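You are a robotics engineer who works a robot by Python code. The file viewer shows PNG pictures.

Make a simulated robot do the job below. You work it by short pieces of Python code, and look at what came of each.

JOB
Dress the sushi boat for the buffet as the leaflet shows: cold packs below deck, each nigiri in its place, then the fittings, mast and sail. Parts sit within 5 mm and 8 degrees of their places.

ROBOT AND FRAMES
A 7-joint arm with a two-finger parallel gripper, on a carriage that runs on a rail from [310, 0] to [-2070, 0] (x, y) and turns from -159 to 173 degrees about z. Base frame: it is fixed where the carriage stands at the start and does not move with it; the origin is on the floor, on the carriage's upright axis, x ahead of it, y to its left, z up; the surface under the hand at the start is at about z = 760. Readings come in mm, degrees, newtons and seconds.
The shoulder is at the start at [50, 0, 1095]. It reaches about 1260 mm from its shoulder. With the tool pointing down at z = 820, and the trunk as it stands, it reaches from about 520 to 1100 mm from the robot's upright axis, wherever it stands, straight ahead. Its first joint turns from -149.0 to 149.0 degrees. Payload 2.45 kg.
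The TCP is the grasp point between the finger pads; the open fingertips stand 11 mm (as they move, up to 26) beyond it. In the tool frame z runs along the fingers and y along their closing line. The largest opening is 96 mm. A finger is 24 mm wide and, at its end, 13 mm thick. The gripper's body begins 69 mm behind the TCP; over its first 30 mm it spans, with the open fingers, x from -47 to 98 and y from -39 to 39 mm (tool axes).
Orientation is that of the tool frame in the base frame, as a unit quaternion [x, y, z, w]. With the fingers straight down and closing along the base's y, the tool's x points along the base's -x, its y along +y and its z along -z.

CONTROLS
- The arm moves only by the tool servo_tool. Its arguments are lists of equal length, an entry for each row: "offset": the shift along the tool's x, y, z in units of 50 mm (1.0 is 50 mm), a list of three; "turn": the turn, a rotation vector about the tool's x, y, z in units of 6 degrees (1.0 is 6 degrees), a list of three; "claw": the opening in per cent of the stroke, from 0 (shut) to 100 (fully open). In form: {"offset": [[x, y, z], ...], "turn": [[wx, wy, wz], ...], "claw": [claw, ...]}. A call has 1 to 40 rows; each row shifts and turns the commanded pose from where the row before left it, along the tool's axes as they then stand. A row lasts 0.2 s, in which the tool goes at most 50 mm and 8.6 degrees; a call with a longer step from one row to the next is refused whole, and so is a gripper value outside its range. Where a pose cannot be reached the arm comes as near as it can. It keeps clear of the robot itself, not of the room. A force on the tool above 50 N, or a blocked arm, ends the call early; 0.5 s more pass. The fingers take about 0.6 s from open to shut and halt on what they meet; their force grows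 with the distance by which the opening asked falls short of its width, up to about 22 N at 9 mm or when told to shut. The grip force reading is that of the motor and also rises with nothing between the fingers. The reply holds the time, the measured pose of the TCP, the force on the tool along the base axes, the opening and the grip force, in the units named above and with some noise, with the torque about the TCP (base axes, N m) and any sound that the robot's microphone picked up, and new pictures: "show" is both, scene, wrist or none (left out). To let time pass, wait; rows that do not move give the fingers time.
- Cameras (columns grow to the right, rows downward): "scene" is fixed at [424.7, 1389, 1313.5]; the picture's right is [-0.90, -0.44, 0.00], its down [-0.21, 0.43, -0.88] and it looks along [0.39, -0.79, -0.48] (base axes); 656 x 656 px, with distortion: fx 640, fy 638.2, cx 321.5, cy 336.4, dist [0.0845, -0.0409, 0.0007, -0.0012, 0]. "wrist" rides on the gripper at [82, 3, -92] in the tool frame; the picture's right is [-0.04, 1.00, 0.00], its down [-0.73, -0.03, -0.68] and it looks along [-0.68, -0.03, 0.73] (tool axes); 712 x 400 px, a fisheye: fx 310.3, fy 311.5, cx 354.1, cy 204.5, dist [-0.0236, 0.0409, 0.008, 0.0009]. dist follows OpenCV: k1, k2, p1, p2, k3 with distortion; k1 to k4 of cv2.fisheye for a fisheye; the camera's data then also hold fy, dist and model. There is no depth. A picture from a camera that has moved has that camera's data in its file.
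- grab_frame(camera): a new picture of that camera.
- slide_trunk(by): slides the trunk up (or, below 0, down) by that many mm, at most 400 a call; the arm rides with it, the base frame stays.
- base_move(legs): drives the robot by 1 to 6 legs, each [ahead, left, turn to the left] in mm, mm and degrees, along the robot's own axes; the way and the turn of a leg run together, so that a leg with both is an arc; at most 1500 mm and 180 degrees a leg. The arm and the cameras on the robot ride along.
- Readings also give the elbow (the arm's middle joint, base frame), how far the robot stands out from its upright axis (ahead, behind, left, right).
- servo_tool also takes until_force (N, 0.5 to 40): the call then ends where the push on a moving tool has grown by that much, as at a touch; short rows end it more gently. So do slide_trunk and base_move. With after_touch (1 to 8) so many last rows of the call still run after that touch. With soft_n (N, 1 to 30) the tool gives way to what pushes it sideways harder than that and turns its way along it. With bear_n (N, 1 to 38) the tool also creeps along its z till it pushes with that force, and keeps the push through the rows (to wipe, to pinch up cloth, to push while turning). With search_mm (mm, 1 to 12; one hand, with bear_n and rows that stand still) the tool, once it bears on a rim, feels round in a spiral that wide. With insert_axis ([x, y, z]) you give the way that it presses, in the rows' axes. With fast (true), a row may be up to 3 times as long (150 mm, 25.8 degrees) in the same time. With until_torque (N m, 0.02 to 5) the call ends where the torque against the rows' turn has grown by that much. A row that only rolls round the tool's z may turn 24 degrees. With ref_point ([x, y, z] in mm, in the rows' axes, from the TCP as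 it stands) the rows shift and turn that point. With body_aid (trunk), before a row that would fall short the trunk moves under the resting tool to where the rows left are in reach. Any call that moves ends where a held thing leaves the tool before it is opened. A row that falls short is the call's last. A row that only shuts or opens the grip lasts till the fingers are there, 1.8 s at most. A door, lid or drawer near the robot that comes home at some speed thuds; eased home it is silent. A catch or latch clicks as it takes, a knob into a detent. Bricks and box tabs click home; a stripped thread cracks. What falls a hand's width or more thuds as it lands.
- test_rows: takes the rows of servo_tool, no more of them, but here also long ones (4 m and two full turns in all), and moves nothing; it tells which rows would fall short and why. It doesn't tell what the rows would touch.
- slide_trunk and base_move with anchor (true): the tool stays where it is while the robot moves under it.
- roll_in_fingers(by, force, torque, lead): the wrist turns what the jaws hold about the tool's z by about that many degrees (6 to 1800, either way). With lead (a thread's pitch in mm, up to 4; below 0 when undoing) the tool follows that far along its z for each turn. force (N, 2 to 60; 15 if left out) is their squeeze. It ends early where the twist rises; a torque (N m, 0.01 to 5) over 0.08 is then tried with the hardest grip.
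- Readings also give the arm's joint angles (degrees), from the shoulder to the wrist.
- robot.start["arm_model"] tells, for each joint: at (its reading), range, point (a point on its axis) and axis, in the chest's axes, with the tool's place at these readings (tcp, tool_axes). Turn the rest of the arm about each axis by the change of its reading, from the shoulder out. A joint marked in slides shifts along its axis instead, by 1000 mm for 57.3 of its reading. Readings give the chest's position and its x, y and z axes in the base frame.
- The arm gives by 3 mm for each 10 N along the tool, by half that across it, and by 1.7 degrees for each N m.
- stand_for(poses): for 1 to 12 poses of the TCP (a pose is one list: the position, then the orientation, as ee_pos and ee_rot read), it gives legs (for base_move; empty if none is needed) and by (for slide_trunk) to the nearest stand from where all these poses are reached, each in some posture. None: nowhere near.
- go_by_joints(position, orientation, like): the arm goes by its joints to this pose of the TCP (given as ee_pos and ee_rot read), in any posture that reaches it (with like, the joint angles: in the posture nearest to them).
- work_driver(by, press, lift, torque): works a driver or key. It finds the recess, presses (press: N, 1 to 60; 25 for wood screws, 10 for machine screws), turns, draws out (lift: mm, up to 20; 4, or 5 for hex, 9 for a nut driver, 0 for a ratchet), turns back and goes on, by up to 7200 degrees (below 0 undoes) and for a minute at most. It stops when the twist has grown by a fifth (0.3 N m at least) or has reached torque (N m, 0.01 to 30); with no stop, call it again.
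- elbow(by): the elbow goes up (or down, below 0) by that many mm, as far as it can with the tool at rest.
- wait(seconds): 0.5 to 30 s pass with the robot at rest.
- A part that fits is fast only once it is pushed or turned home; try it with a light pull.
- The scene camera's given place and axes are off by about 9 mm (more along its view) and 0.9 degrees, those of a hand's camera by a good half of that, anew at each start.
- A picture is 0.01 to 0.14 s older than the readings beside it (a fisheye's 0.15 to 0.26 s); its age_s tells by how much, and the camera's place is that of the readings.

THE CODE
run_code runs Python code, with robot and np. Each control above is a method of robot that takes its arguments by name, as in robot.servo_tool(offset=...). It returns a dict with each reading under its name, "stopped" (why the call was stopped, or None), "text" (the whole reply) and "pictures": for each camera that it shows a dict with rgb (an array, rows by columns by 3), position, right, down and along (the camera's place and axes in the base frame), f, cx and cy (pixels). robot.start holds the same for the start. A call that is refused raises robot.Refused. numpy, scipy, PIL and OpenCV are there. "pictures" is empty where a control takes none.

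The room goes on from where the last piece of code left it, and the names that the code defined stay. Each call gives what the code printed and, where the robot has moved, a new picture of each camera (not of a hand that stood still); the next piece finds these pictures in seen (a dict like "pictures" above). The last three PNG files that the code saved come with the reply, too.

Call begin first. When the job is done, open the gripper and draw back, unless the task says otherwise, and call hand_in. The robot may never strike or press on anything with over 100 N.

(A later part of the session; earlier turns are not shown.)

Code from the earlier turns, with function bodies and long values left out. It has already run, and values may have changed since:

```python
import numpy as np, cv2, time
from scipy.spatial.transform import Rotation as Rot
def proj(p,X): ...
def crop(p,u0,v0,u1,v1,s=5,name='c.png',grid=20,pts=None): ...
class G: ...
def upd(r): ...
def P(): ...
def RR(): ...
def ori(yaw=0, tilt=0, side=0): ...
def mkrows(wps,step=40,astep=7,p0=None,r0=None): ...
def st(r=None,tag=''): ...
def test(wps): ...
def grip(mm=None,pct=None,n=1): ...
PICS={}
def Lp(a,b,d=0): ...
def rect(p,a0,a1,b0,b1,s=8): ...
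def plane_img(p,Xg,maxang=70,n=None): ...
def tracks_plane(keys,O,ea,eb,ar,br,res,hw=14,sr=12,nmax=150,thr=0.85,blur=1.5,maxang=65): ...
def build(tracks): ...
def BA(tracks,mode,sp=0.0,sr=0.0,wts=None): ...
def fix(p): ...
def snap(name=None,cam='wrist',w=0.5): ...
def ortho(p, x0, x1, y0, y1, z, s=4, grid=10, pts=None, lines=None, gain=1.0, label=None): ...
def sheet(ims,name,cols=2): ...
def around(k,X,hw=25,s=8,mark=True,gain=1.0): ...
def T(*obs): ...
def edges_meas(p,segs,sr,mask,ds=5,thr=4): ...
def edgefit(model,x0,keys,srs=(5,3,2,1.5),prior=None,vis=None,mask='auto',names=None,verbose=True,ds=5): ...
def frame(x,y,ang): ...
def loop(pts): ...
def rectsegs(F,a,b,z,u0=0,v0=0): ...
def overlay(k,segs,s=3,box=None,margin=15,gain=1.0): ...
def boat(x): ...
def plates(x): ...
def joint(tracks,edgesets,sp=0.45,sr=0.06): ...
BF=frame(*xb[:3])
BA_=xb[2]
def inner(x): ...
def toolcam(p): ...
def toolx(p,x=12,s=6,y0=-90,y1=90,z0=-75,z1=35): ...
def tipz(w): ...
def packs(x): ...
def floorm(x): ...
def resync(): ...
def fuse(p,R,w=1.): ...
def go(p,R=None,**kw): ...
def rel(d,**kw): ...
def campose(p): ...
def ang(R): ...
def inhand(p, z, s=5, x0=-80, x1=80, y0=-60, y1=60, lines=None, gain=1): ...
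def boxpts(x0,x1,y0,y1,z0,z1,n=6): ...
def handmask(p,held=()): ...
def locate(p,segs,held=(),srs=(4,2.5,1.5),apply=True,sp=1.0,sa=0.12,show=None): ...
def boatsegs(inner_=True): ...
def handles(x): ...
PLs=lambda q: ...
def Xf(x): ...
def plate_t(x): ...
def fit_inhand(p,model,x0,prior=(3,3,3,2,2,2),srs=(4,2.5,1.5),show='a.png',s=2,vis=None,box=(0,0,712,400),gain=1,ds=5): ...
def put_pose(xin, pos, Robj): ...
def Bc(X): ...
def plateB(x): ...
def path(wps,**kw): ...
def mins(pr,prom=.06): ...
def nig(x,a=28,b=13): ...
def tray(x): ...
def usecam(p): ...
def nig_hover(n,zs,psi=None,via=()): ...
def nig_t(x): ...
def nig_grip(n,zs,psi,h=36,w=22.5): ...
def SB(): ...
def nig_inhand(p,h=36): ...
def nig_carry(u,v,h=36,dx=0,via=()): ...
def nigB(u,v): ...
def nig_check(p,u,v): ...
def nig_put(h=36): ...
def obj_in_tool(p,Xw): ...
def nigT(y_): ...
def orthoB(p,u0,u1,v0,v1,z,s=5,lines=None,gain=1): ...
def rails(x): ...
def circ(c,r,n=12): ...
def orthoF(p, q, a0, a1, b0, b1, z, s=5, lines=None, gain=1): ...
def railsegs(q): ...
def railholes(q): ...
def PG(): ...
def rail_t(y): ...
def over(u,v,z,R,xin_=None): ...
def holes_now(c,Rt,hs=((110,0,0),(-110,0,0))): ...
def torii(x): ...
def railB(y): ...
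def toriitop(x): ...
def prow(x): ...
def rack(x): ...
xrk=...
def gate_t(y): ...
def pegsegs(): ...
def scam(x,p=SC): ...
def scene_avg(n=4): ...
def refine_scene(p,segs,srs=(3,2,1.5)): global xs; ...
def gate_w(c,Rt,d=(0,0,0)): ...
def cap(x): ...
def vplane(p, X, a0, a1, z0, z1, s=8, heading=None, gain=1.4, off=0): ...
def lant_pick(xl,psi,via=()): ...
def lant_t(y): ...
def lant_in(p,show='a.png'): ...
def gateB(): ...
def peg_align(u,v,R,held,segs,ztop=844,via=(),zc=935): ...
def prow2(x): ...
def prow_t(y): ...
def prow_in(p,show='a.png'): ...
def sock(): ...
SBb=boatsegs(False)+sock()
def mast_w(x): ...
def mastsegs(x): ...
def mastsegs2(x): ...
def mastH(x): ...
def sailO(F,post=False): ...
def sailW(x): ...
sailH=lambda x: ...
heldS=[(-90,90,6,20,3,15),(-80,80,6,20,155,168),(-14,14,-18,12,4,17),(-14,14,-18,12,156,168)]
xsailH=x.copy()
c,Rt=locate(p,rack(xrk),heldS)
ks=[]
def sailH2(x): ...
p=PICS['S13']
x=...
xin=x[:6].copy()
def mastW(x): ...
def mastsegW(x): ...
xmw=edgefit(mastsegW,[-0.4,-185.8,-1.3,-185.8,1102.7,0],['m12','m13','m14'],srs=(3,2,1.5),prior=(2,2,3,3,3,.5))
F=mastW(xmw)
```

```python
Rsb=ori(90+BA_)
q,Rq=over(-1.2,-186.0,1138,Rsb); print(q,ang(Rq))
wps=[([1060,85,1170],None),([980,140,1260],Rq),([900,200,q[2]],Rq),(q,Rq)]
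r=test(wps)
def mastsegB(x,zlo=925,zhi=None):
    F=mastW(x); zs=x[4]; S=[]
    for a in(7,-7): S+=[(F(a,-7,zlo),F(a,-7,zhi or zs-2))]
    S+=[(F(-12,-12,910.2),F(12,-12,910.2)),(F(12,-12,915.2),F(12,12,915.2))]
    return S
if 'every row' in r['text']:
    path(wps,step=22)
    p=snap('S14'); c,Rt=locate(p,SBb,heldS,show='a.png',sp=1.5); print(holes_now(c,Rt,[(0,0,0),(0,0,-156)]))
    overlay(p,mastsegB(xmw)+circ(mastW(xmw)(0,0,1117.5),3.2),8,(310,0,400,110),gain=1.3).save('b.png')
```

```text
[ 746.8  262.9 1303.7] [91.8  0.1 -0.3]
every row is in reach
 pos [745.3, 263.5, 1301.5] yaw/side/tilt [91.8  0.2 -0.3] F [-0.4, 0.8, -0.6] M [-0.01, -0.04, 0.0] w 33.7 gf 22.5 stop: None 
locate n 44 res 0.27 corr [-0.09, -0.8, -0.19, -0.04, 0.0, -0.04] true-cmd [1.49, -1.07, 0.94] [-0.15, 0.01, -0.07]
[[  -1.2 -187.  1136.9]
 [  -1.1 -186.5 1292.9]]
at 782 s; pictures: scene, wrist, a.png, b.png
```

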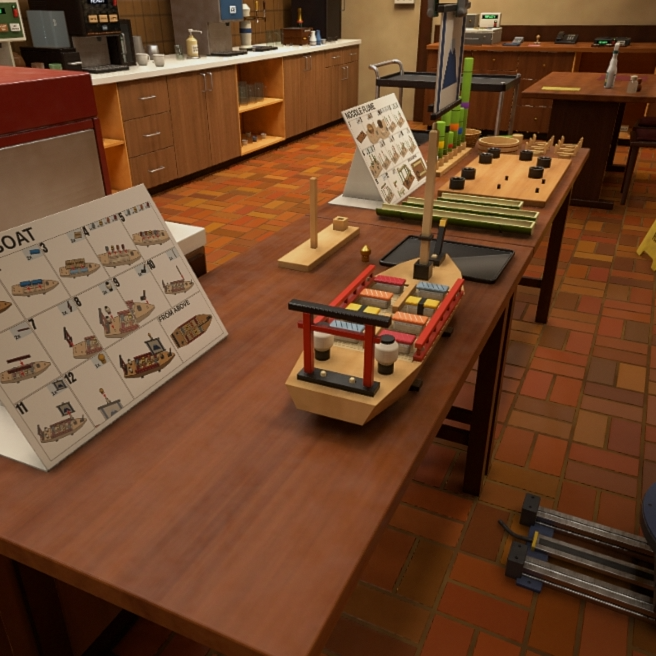

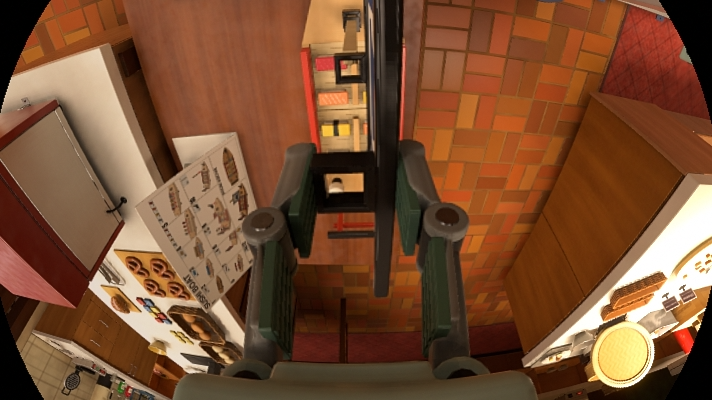

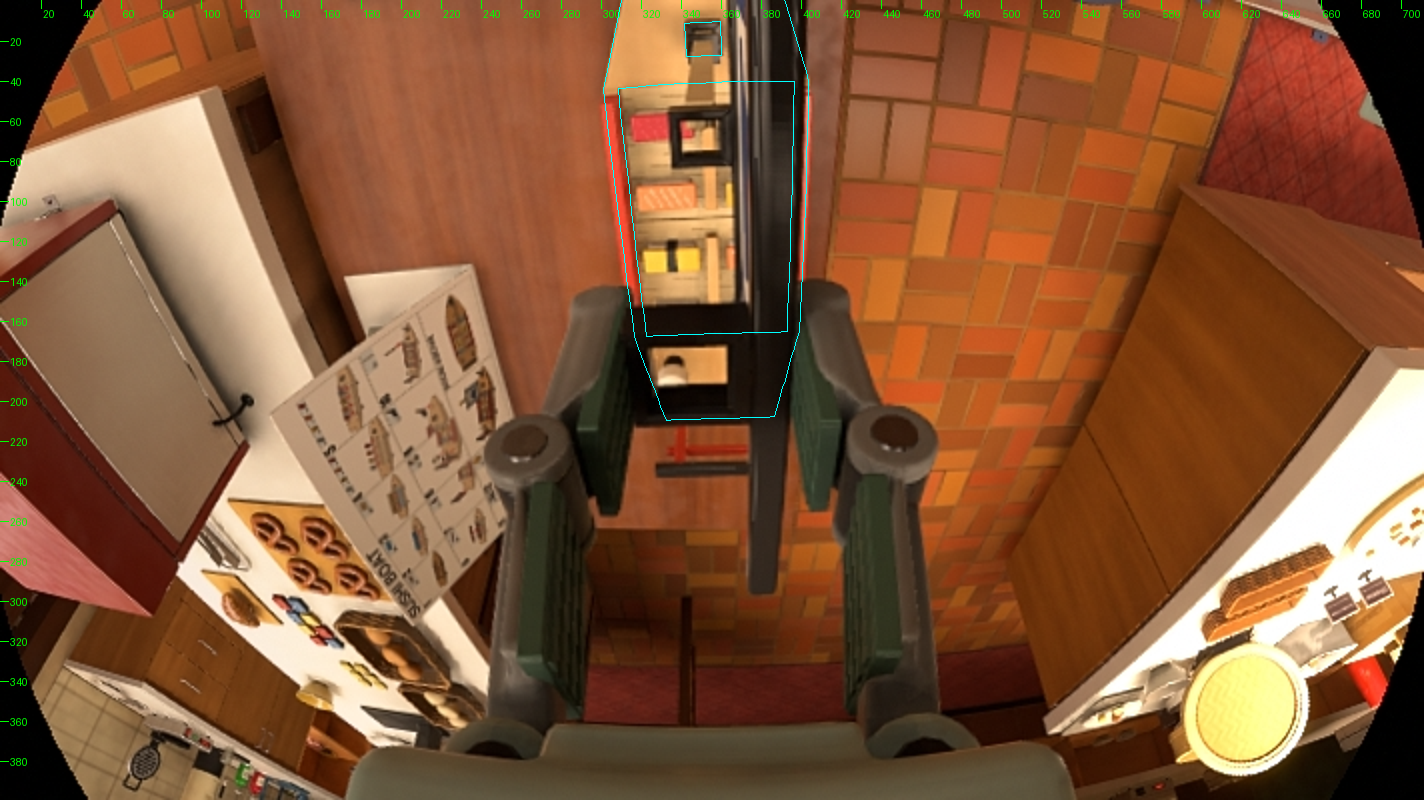

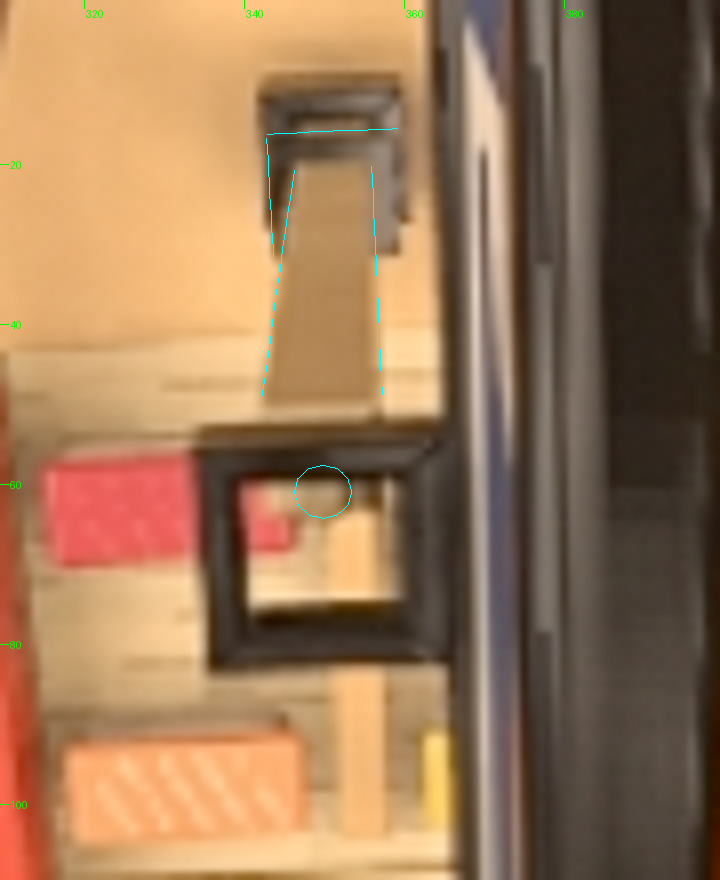

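```python
def sailstep(z,step=3,uf=3.5,name='S15'):
    Fm=mastW(xmw); t=Bc(Fm(0,0,min(z,1110)))
    q,Rq=over(t[0],t[1],z,Rsb); r=go(q,Rq,step=step,until_force=uf,free=False,quiet=True)
    p=snap(name)
    x=fit_inhand(p,sailH,xin,prior=(2,2,2,1,1,1),srs=(2.5,1.5),show=None)
    c,Rt=locate(p,SBb+mastsegB(xmw,zhi=min(1100,z-35)),heldS); print(z,holes_now(c,Rt,[(0,0,0),(0,0,-156)]).round(1).tolist(),G.last['mean force'] if 'mean force' in G.last else G.last['force'])
    return r,overlay(p,circ(Fm(0,0,1117.5),3.2)+loop([Fm(a,b,1102.5) for a,b in((7,7),(7,-7),(-7,-7),(-7,7))]),8,(325,30,385,110),gain=1.3)
ims=[]
for z in(1122,1109):
    r,im=sailstep(z); ims.append(im); ims.append(crop(PICS['S15'],325,30,385,110,8,None))
    if r['stopped']: break
sheet(ims,'b.png',4)
```

```text
fit [-0.24, -4.44, 165.74, 0.16, -0.23, 0.05] | res [(84, 0.17)]
locate n 56 res 0.33 corr [0.8, -0.61, -0.08, -0.06, -0.04, -0.03] true-cmd [-0.6, 0.01, -0.23] [0.06, -0.44, -0.11]
1122 [[-0.3, -185.7, 1121.8], [-1.5, -185.8, 1277.8]] [0.14, 0.15, -0.32]
fit [0.02, -4.36, 164.52, 0.08, -0.25, 0.0] | res [(82, 0.21)]
locate n 56 res 0.27 corr [-0.4, -0.87, -0.09, -0.08, 0.02, -0.04] true-cmd [-0.54, 0.09, -0.67] [-0.19, 0.01, -0.12]
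1109 [[-1.5, -186.3, 1108.3], [-1.5, -185.8, 1264.3]] [-0.2, -0.17, -0.49]
at 786 s; pictures: scene, wrist, b.png
```

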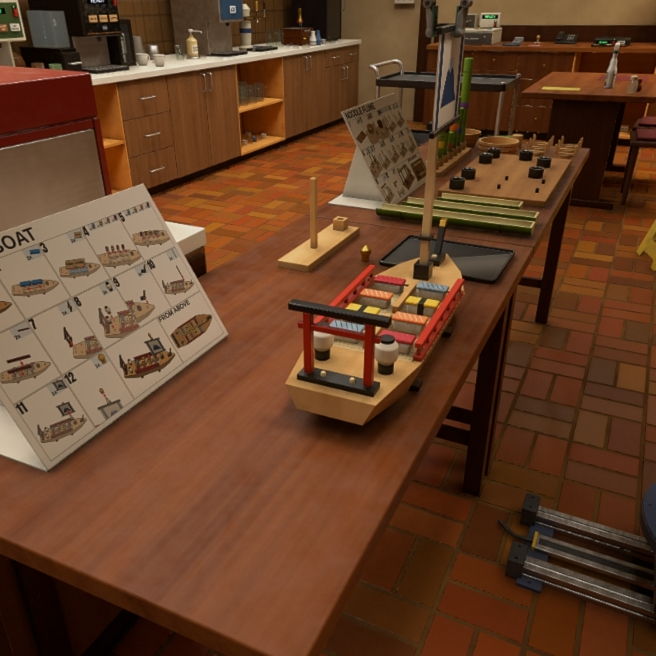

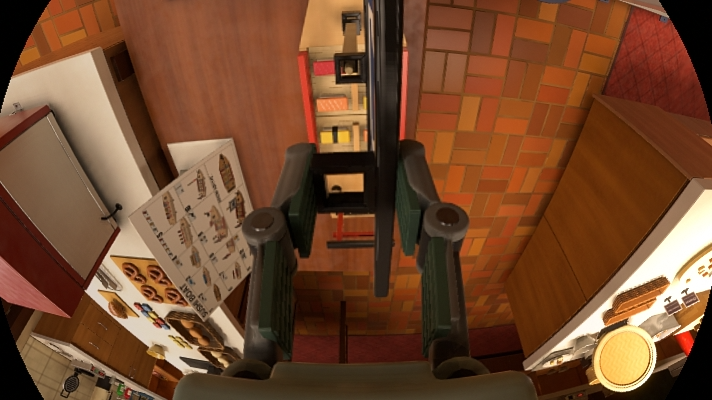

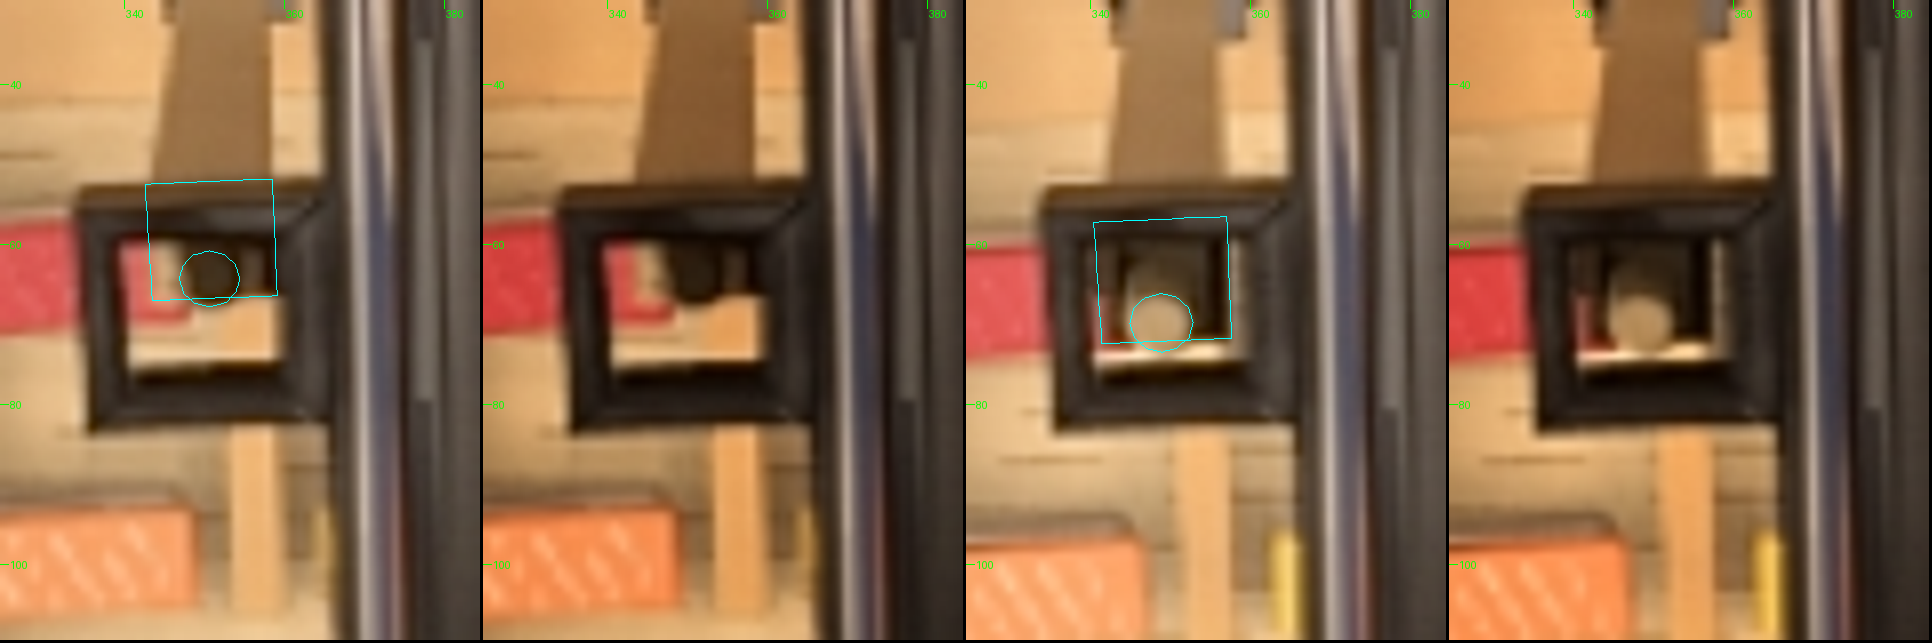

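```python
ims=[]
for z,s in((1092,2),(1055,4),(1010,5),(972,5)):
    r,im=sailstep(z,s,4); p=PICS['S15']; Fm=mastW(xmw)
    ims.append(overlay(p,circ(Fm(0,0,1117.5),3.2)+loop([Fm(a,b,1102.5) for a,b in((7,7),(7,-7),(-7,-7),(-7,7))]),5,(305,30,395,220),gain=1.3))
    if r['stopped']: break
sheet(ims,'b.png',4)
```

```text
fit [-0.24, -4.45, 165.66, 0.17, -0.24, 0.03] | res [(84, 0.15)]
locate n 55 res 0.27 corr [0.52, -0.13, 0.31, 0.0, -0.09, -0.04] true-cmd [0.27, 1.39, 1.63] [0.16, 0.14, 0.24]
1092 [[-1.0, -184.0, 1093.6], [-0.6, -184.4, 1249.6]] [0.07, -0.17, -0.05]
fit [-0.21, -4.46, 165.73, 0.15, -0.21, -0.0] | res [(84, 0.17)]
locate n 60 res 0.41 corr [-0.1, 0.22, 0.88, 0.08, -0.07, -0.04] true-cmd [0.92, -0.15, -1.36] [0.2, 0.19, 0.17]
1055 [[-0.5, -185.5, 1053.6], [0.0, -186.1, 1209.6]] [0.21, 0.12, -0.56]
fit [-0.23, -4.44, 165.61, 0.15, -0.28, 0.06] | res [(83, 0.13)]
locate n 60 res 0.26 corr [0.32, 0.32, 0.17, 0.0, -0.06, 0.03] true-cmd [-0.54, -1.62, -0.35] [-0.14, 0.03, -0.0]
1010 [[-1.5, -188.0, 1009.6], [-1.4, -187.6, 1165.6]] [-0.03, 0.12, -1.04]
fit [-0.29, -4.47, 165.79, 0.17, -0.23, 0.05] | res [(84, 0.16)]
locate n 59 res 0.28 corr [1.17, -1.31, 0.57, -0.01, -0.1, 0.06] true-cmd [0.41, -0.09, 1.53] [-0.09, 0.06, -0.03]
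972 [[-0.5, -186.4, 973.5], [-0.3, -186.2, 1129.5]] [0.17, -0.08, -0.31]
at 798 s; pictures: scene, wrist, b.png
```

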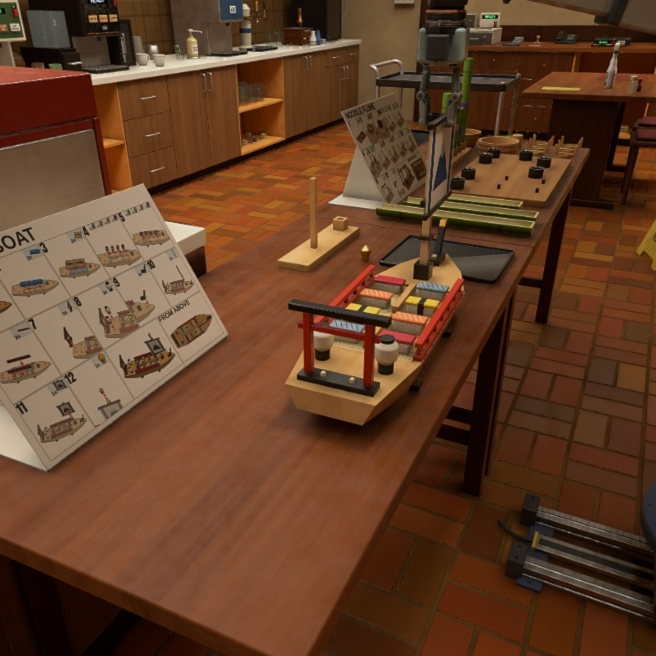

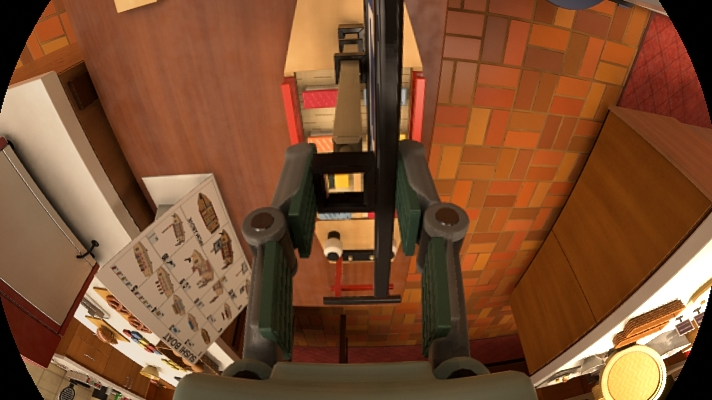

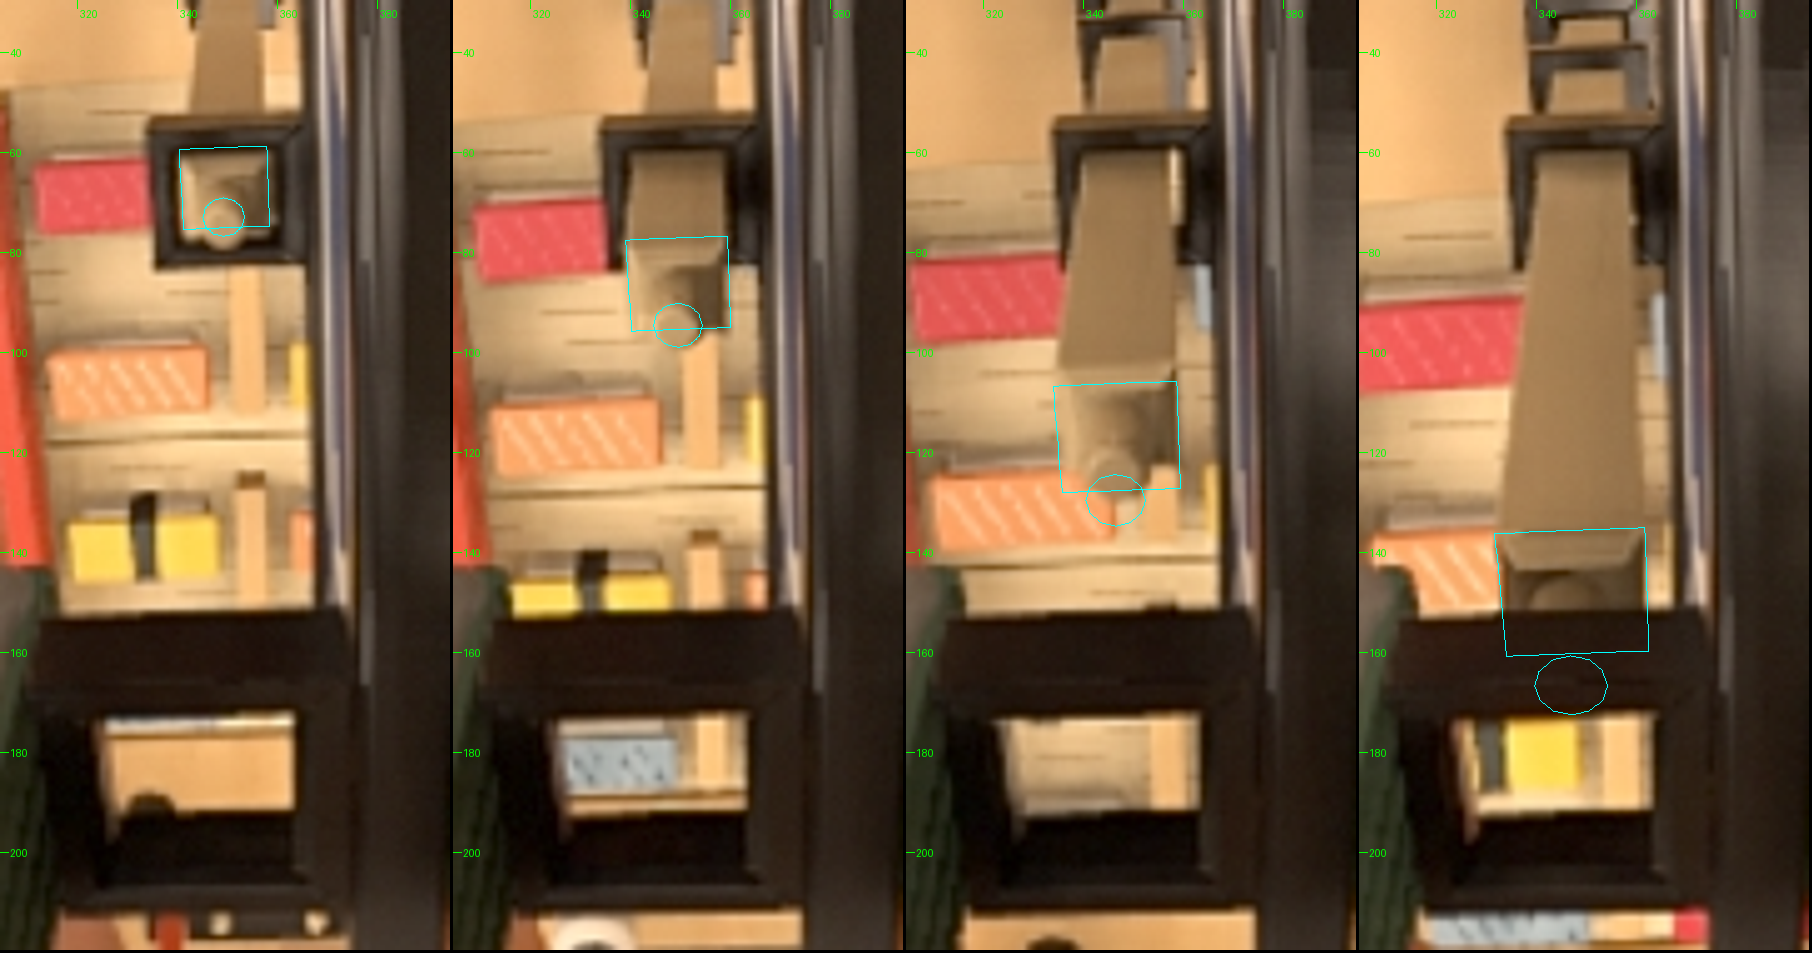

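```python
ims=[]
for z,s in((957,2),(943,2),(921,3)):
    r,im=sailstep(z,s,4); p=PICS['S15']; Fm=mastW(xmw)
    ims.append(overlay(p,circ(Fm(0,0,1117.5),3.2)+loop([Fm(a,b,1102.5) for a,b in((7,7),(7,-7),(-7,-7),(-7,7))]),4,(295,30,405,300),gain=1.5))
    if r['stopped']: break
sheet(ims,'b.png',4)
```

```text
fit [-0.09, -4.41, 165.11, 0.13, -0.34, 0.04] | res [(84, 0.16)]
locate n 77 res 0.34 corr [0.58, -0.75, 0.41, -0.0, -0.06, 0.07] true-cmd [0.14, 0.21, -1.03] [0.04, -0.46, -0.05]
957 [[0.8, -185.8, 956.0], [-0.5, -185.9, 1112.0]] [-0.11, 0.06, -0.37]
fit [0.98, -4.44, 165.29, 0.14, 0.09, 0.02] | res [(82, 0.16)]
locate n 78 res 0.31 corr [-0.01, -0.78, -0.07, -0.03, -0.01, 0.04] true-cmd [0.54, 0.59, 0.9] [-0.12, 0.02, -0.08]
943 [[-0.2, -185.9, 943.9], [-0.1, -185.6, 1099.9]] [0.1, 0.09, -0.62]
fit [0.58, -4.53, 165.2, 0.17, -0.06, 0.01] | res [(73, 0.16)]
locate n 68 res 0.28 corr [-0.48, 0.43, 0.88, 0.06, 0.02, 0.09] true-cmd [-0.17, -0.91, -0.8] [-0.05, 0.1, -0.01]
921 [[-1.1, -187.2, 920.2], [-0.8, -187.1, 1076.2]] [-0.01, -0.15, -0.34]
at 805 s; pictures: scene, wrist, b.png
```

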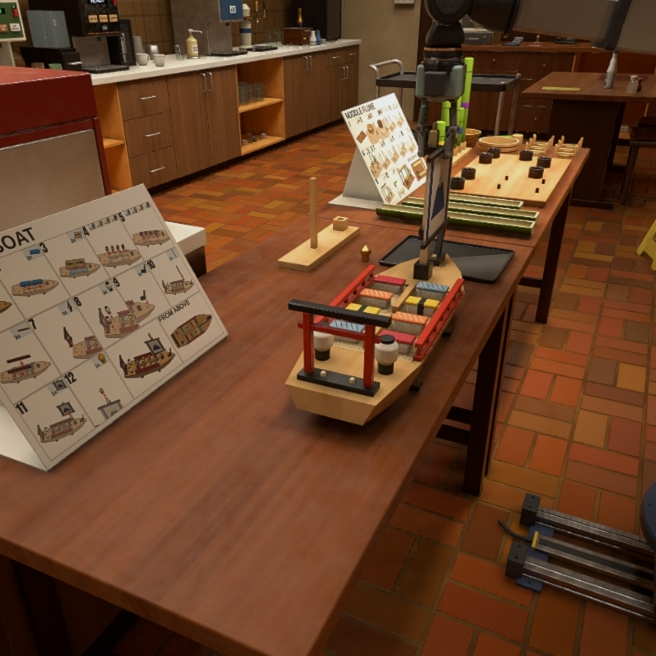

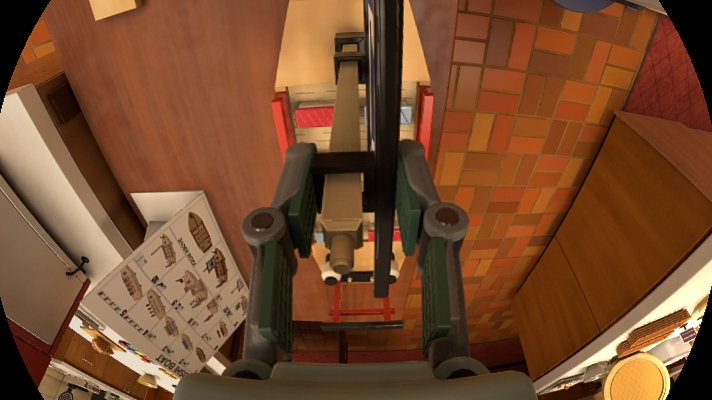

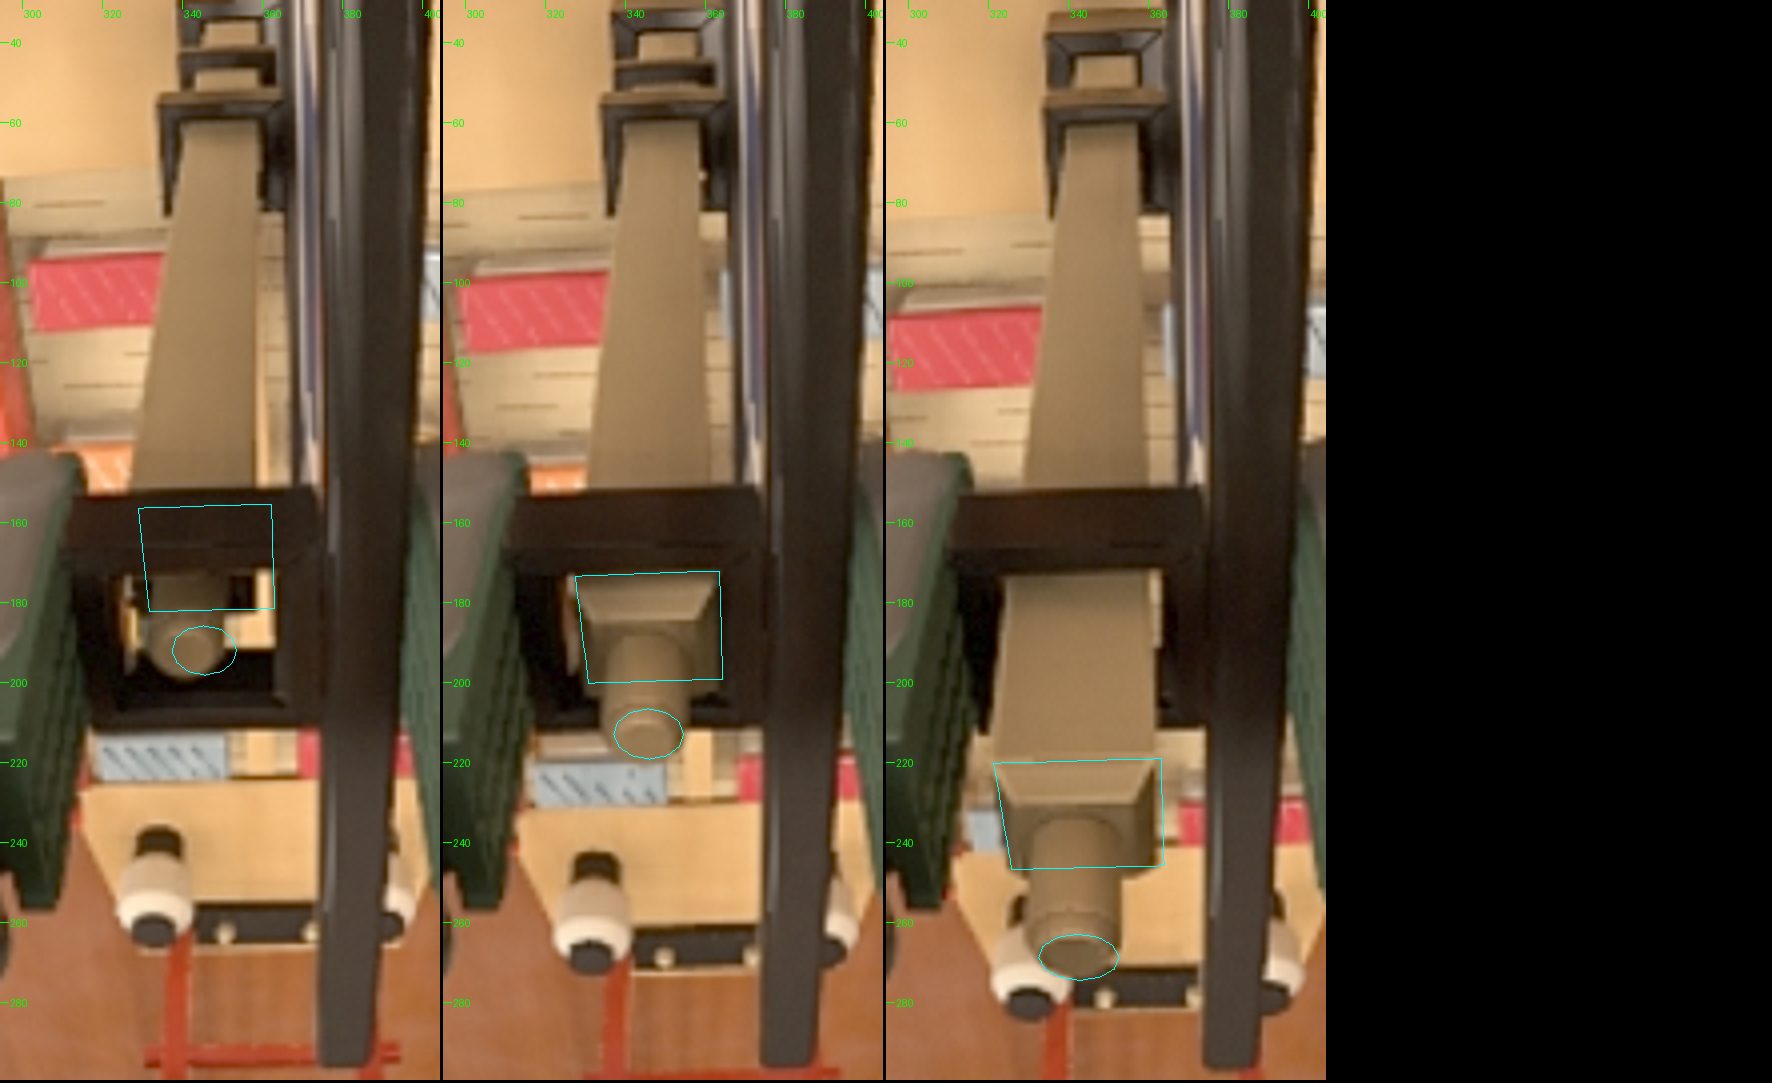

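```python
r,im=sailstep(911,1,3.5); print(r['stopped']); st()
crop(PICS['S15'],305,25,395,110,9,'b.png')
```

```text
pos [746.5, 262.2, 1082.4] yaw/side/tilt [91.8  0.3  0. ] F [-0.7, -0.5, 1.2] M [-0.05, -0.06, -0.01] w 33.7 gf 21.8 stop: stopped in row 7: the force on the tool changed by as much as was asked; the commanded pose now lies on the row's line, as far along as the tool got 
fit [0.61, -4.53, 165.25, 0.17, -0.04, 0.02] | res [(76, 0.16)]
locate n 75 res 0.31 corr [0.55, -0.79, 0.73, -0.03, -0.04, 0.05] true-cmd [0.28, -0.3, 0.68] [0.05, -0.02, -0.05]
911 [[-1.7, -185.9, 917.3], [-1.3, -186.9, 1073.3]] [-0.11, -0.48, 0.1]
stopped in row 7: the force on the tool changed by as much as was asked; the commanded pose now lies on the row's line, as far along as the tool got
 pos [747.3, 262.7, 1082.3] yaw/side/tilt [91.8  0.3  0. ] F [-0.5, -0.7, -0.7] M [-0.03, -0.01, 0.01] w 33.7 gf 22.0 stop: None
at 808 s; pictures: scene, wrist, b.png
```

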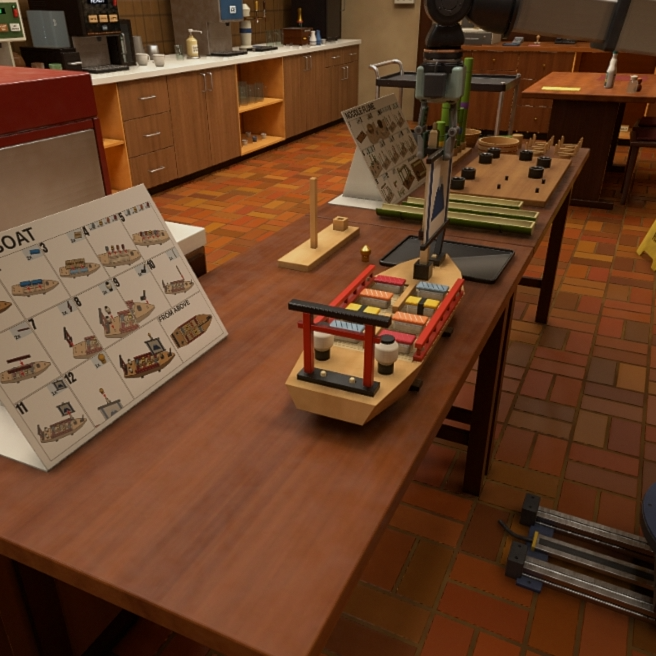

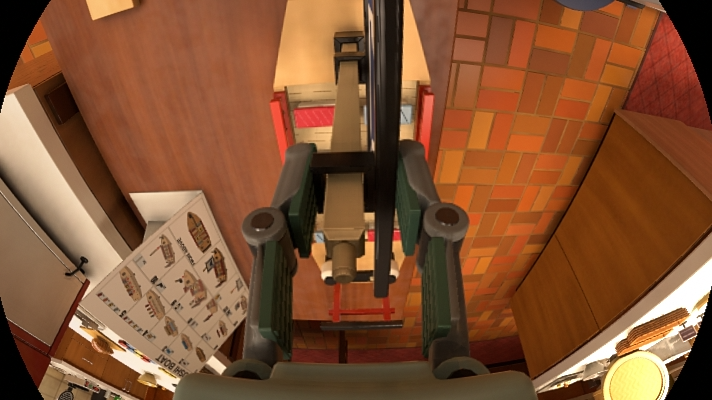

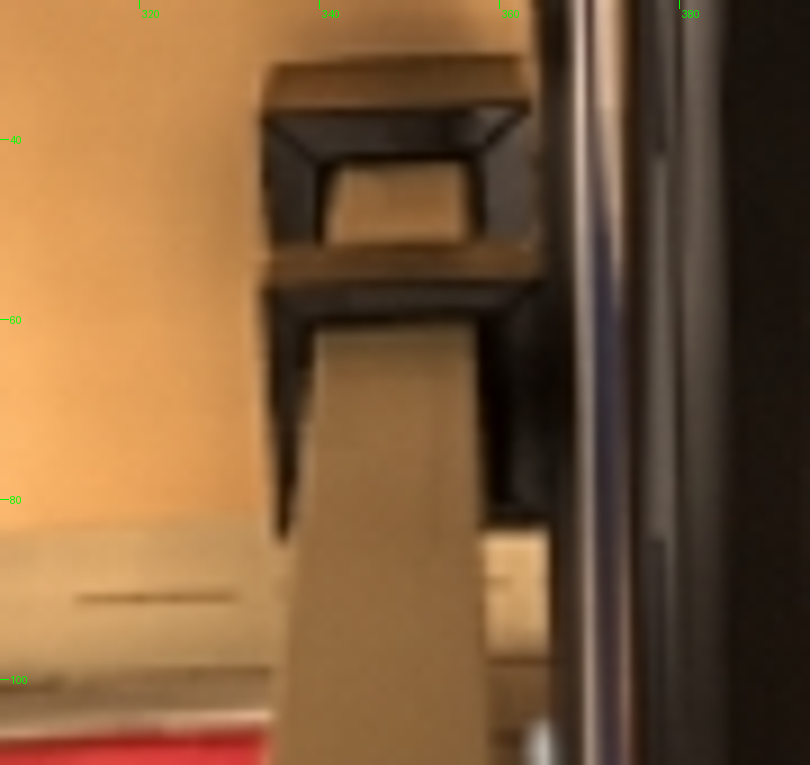

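```python
z0=P()[2]
r=rel([0,0,-3.5],step=.5,until_force=4,free=False); print(P()[2]-z0)
p=snap('S16'); x=fit_inhand(p,sailH,xin,prior=(2,2,2,1,1,1),srs=(2.5,1.5),show=None)
c,Rt=locate(p,SBb,heldS); print(holes_now(c,Rt,[(0,0,0),(0,0,-156)]))
if r['stopped']:
    grip(37); grip(52)
    p=snap('S17'); x=fit_inhand(p,sailH,xin,prior=(3,3,3,1.5,1.5,3),srs=(4,2.5,1.5),show='a.png',s=4,box=(280,0,440,310),gain=1.5)
    c,Rt=locate(p,SBb,heldS); F=Xf(x); print([Bc(c+Rt.apply(F(0,0,z))) for z in(0,-156)])
```

```text
pos [745.5, 261.8, 1081.8] yaw/side/tilt [91.8  0.2  0.1] F [-0.2, -0.1, 0.3] M [-0.03, -0.04, 0.02] w 33.7 gf 21.7 stop: stopped in row 7: the force on the tool changed by as much as was asked; the commanded pose now lies on the row's line, as far along as the tool got 
-0.5
fit [0.52, -4.57, 165.27, 0.18, -0.07, 0.02] | res [(76, 0.15)]
locate n 75 res 0.3 corr [0.51, -0.76, 0.79, -0.02, -0.04, 0.05] true-cmd [1.32, 0.03, 1.34] [-0.03, 0.07, -0.05]
[[  -1.7 -186.   917.4]
 [  -1.2 -187.  1073.4]]
grip pos [746.5, 261.9, 1083.0] yaw/side/tilt [91.8  0.5  0. ] F [-0.6, 0.6, 0.7] M [0.03, 0.0, 0.03] w 36.6 gf 0.1 stop: None 
grip pos [746.5, 261.9, 1083.0] yaw/side/tilt [91.8  0.5  0. ] F [-0.2, 0.0, -0.3] M [-0.01, 0.0, 0.0] w 51.9 gf 0.1 stop: None 
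fit [-0.08, -4.64, 167.89, 0.72, 0.26, -0.6] | res [(91, 0.31)]
locate n 100 res 0.38 corr [0.49, -0.76, 1.03, 0.02, -0.04, 0.02] true-cmd [0.08, -0.1, 0.34] [0.04, 0.0, -0.04]
[array([  -1.4, -186.4,  915.6]), array([  -2.5, -186. , 1071.6])]
at 812 s; pictures: scene, wrist, a.png
```

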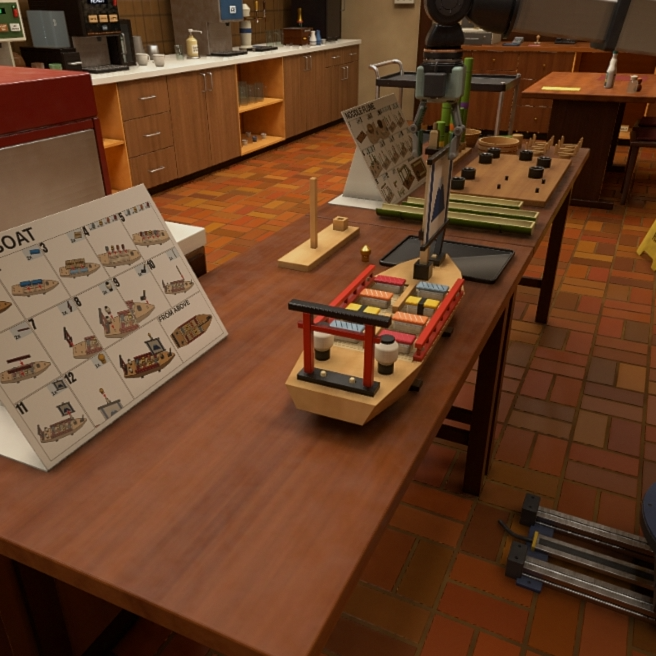

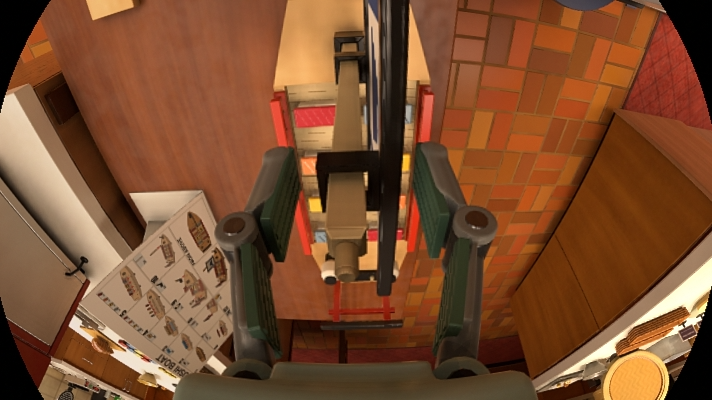

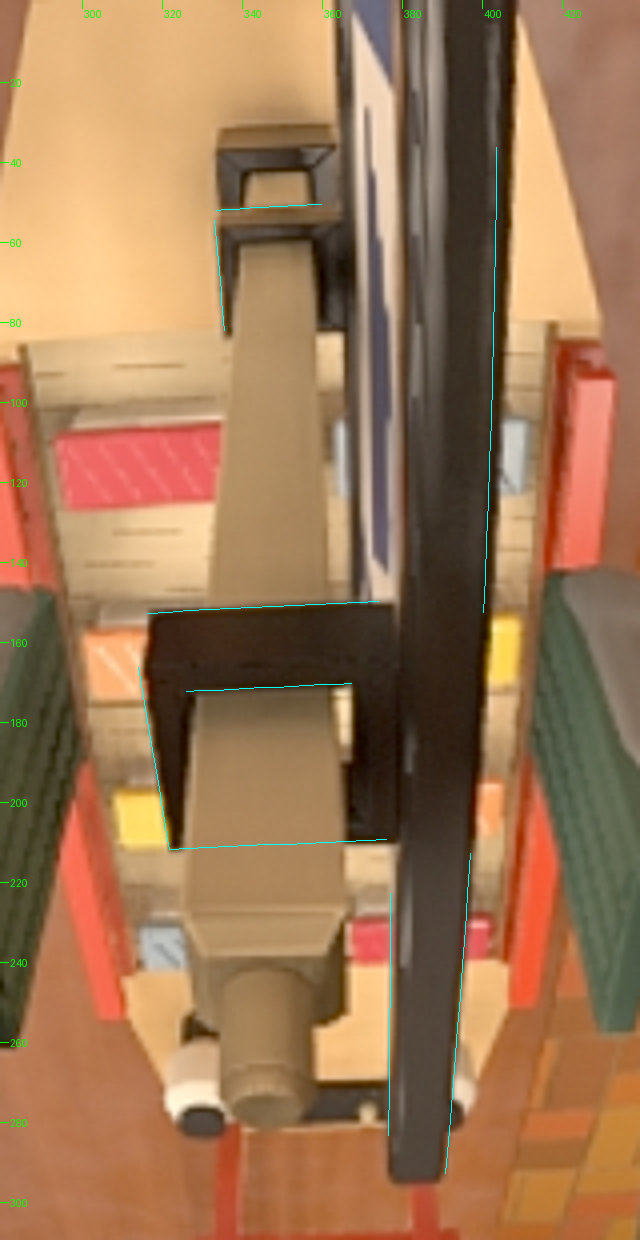

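```python
rel([0,0,45],step=10,until_force=5)
heldN=[]
p=snap('S18'); locate(p,SBb,[(-95,95,5,24,40,215)])
rel([0,0,45],step=20)
p=snap('S19'); locate(p,SBb,[(-95,95,5,24,85,260)])
path([([800,220,1180],None),([900,120,1120],None),([952,60,950],ori(0))],step=30)
p=snap('F0'); locate(p,rack(xrk),show='a.png')
go([900,60,860],ori(0),step=25)
p=snap('F1'); locate(p,rack(xrk))
sheet([around(k,[[952.2,60.3,780]],40,8,False) for k in('F0','F1')]+[around(k,[mastW(xmw)(0,0,1112)],40,8,False) for k in('S18','S19')],'b.png',2)
```

```text
pos [746.9, 264.0, 1127.5] yaw/side/tilt [91.8  0.5  0. ] F [-0.2, -0.2, -0.9] M [0.02, 0.0, 0.02] w 51.9 gf 0.0 stop: None 
locate n 125 res 0.29 corr [0.62, -1.15, 0.49, -0.03, -0.06, 0.02] true-cmd [0.4, -0.08, -0.46] [-0.01, 0.02, 0.0]
 pos [745.3, 264.0, 1172.3] yaw/side/tilt [91.8  0.5  0. ] F [-0.1, -1.1, -0.4] M [-0.03, -0.03, -0.02] w 51.9 gf 0.1 stop: None 
locate n 133 res 0.29 corr [0.28, -0.03, 0.77, 0.01, -0.02, -0.01] true-cmd [-0.47, 0.4, 0.38] [-0.08, 0.07, -0.0]
 pos [951.5, 60.5, 950.1] yaw/side/tilt [ 0.1  0.1 -0.1] F [0.5, 1.2, 0.1] M [-0.02, 0.0, -0.06] w 51.9 gf 0.1 stop: None 
locate n 41 res 0.14 corr [-0.15, -0.57, -0.66, -0.02, 0.02, -0.03] true-cmd [0.4, 0.35, 0.1] [-0.09, -0.07, -0.08]
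 pos [900.9, 58.2, 860.8] yaw/side/tilt [ 0.2  0.1 -0.1] F [0.3, 0.5, 0.2] M [-0.01, -0.02, 0.02] w 51.9 gf 0.1 stop: None 
locate n 30 res 0.16 corr [0.56, 0.79, -0.42, 0.04, 0.03, 0.04] true-cmd [-0.39, -0.11, -0.38] [0.03, 0.02, 0.01]
at 824 s; pictures: scene, wrist, a.png, b.png
```

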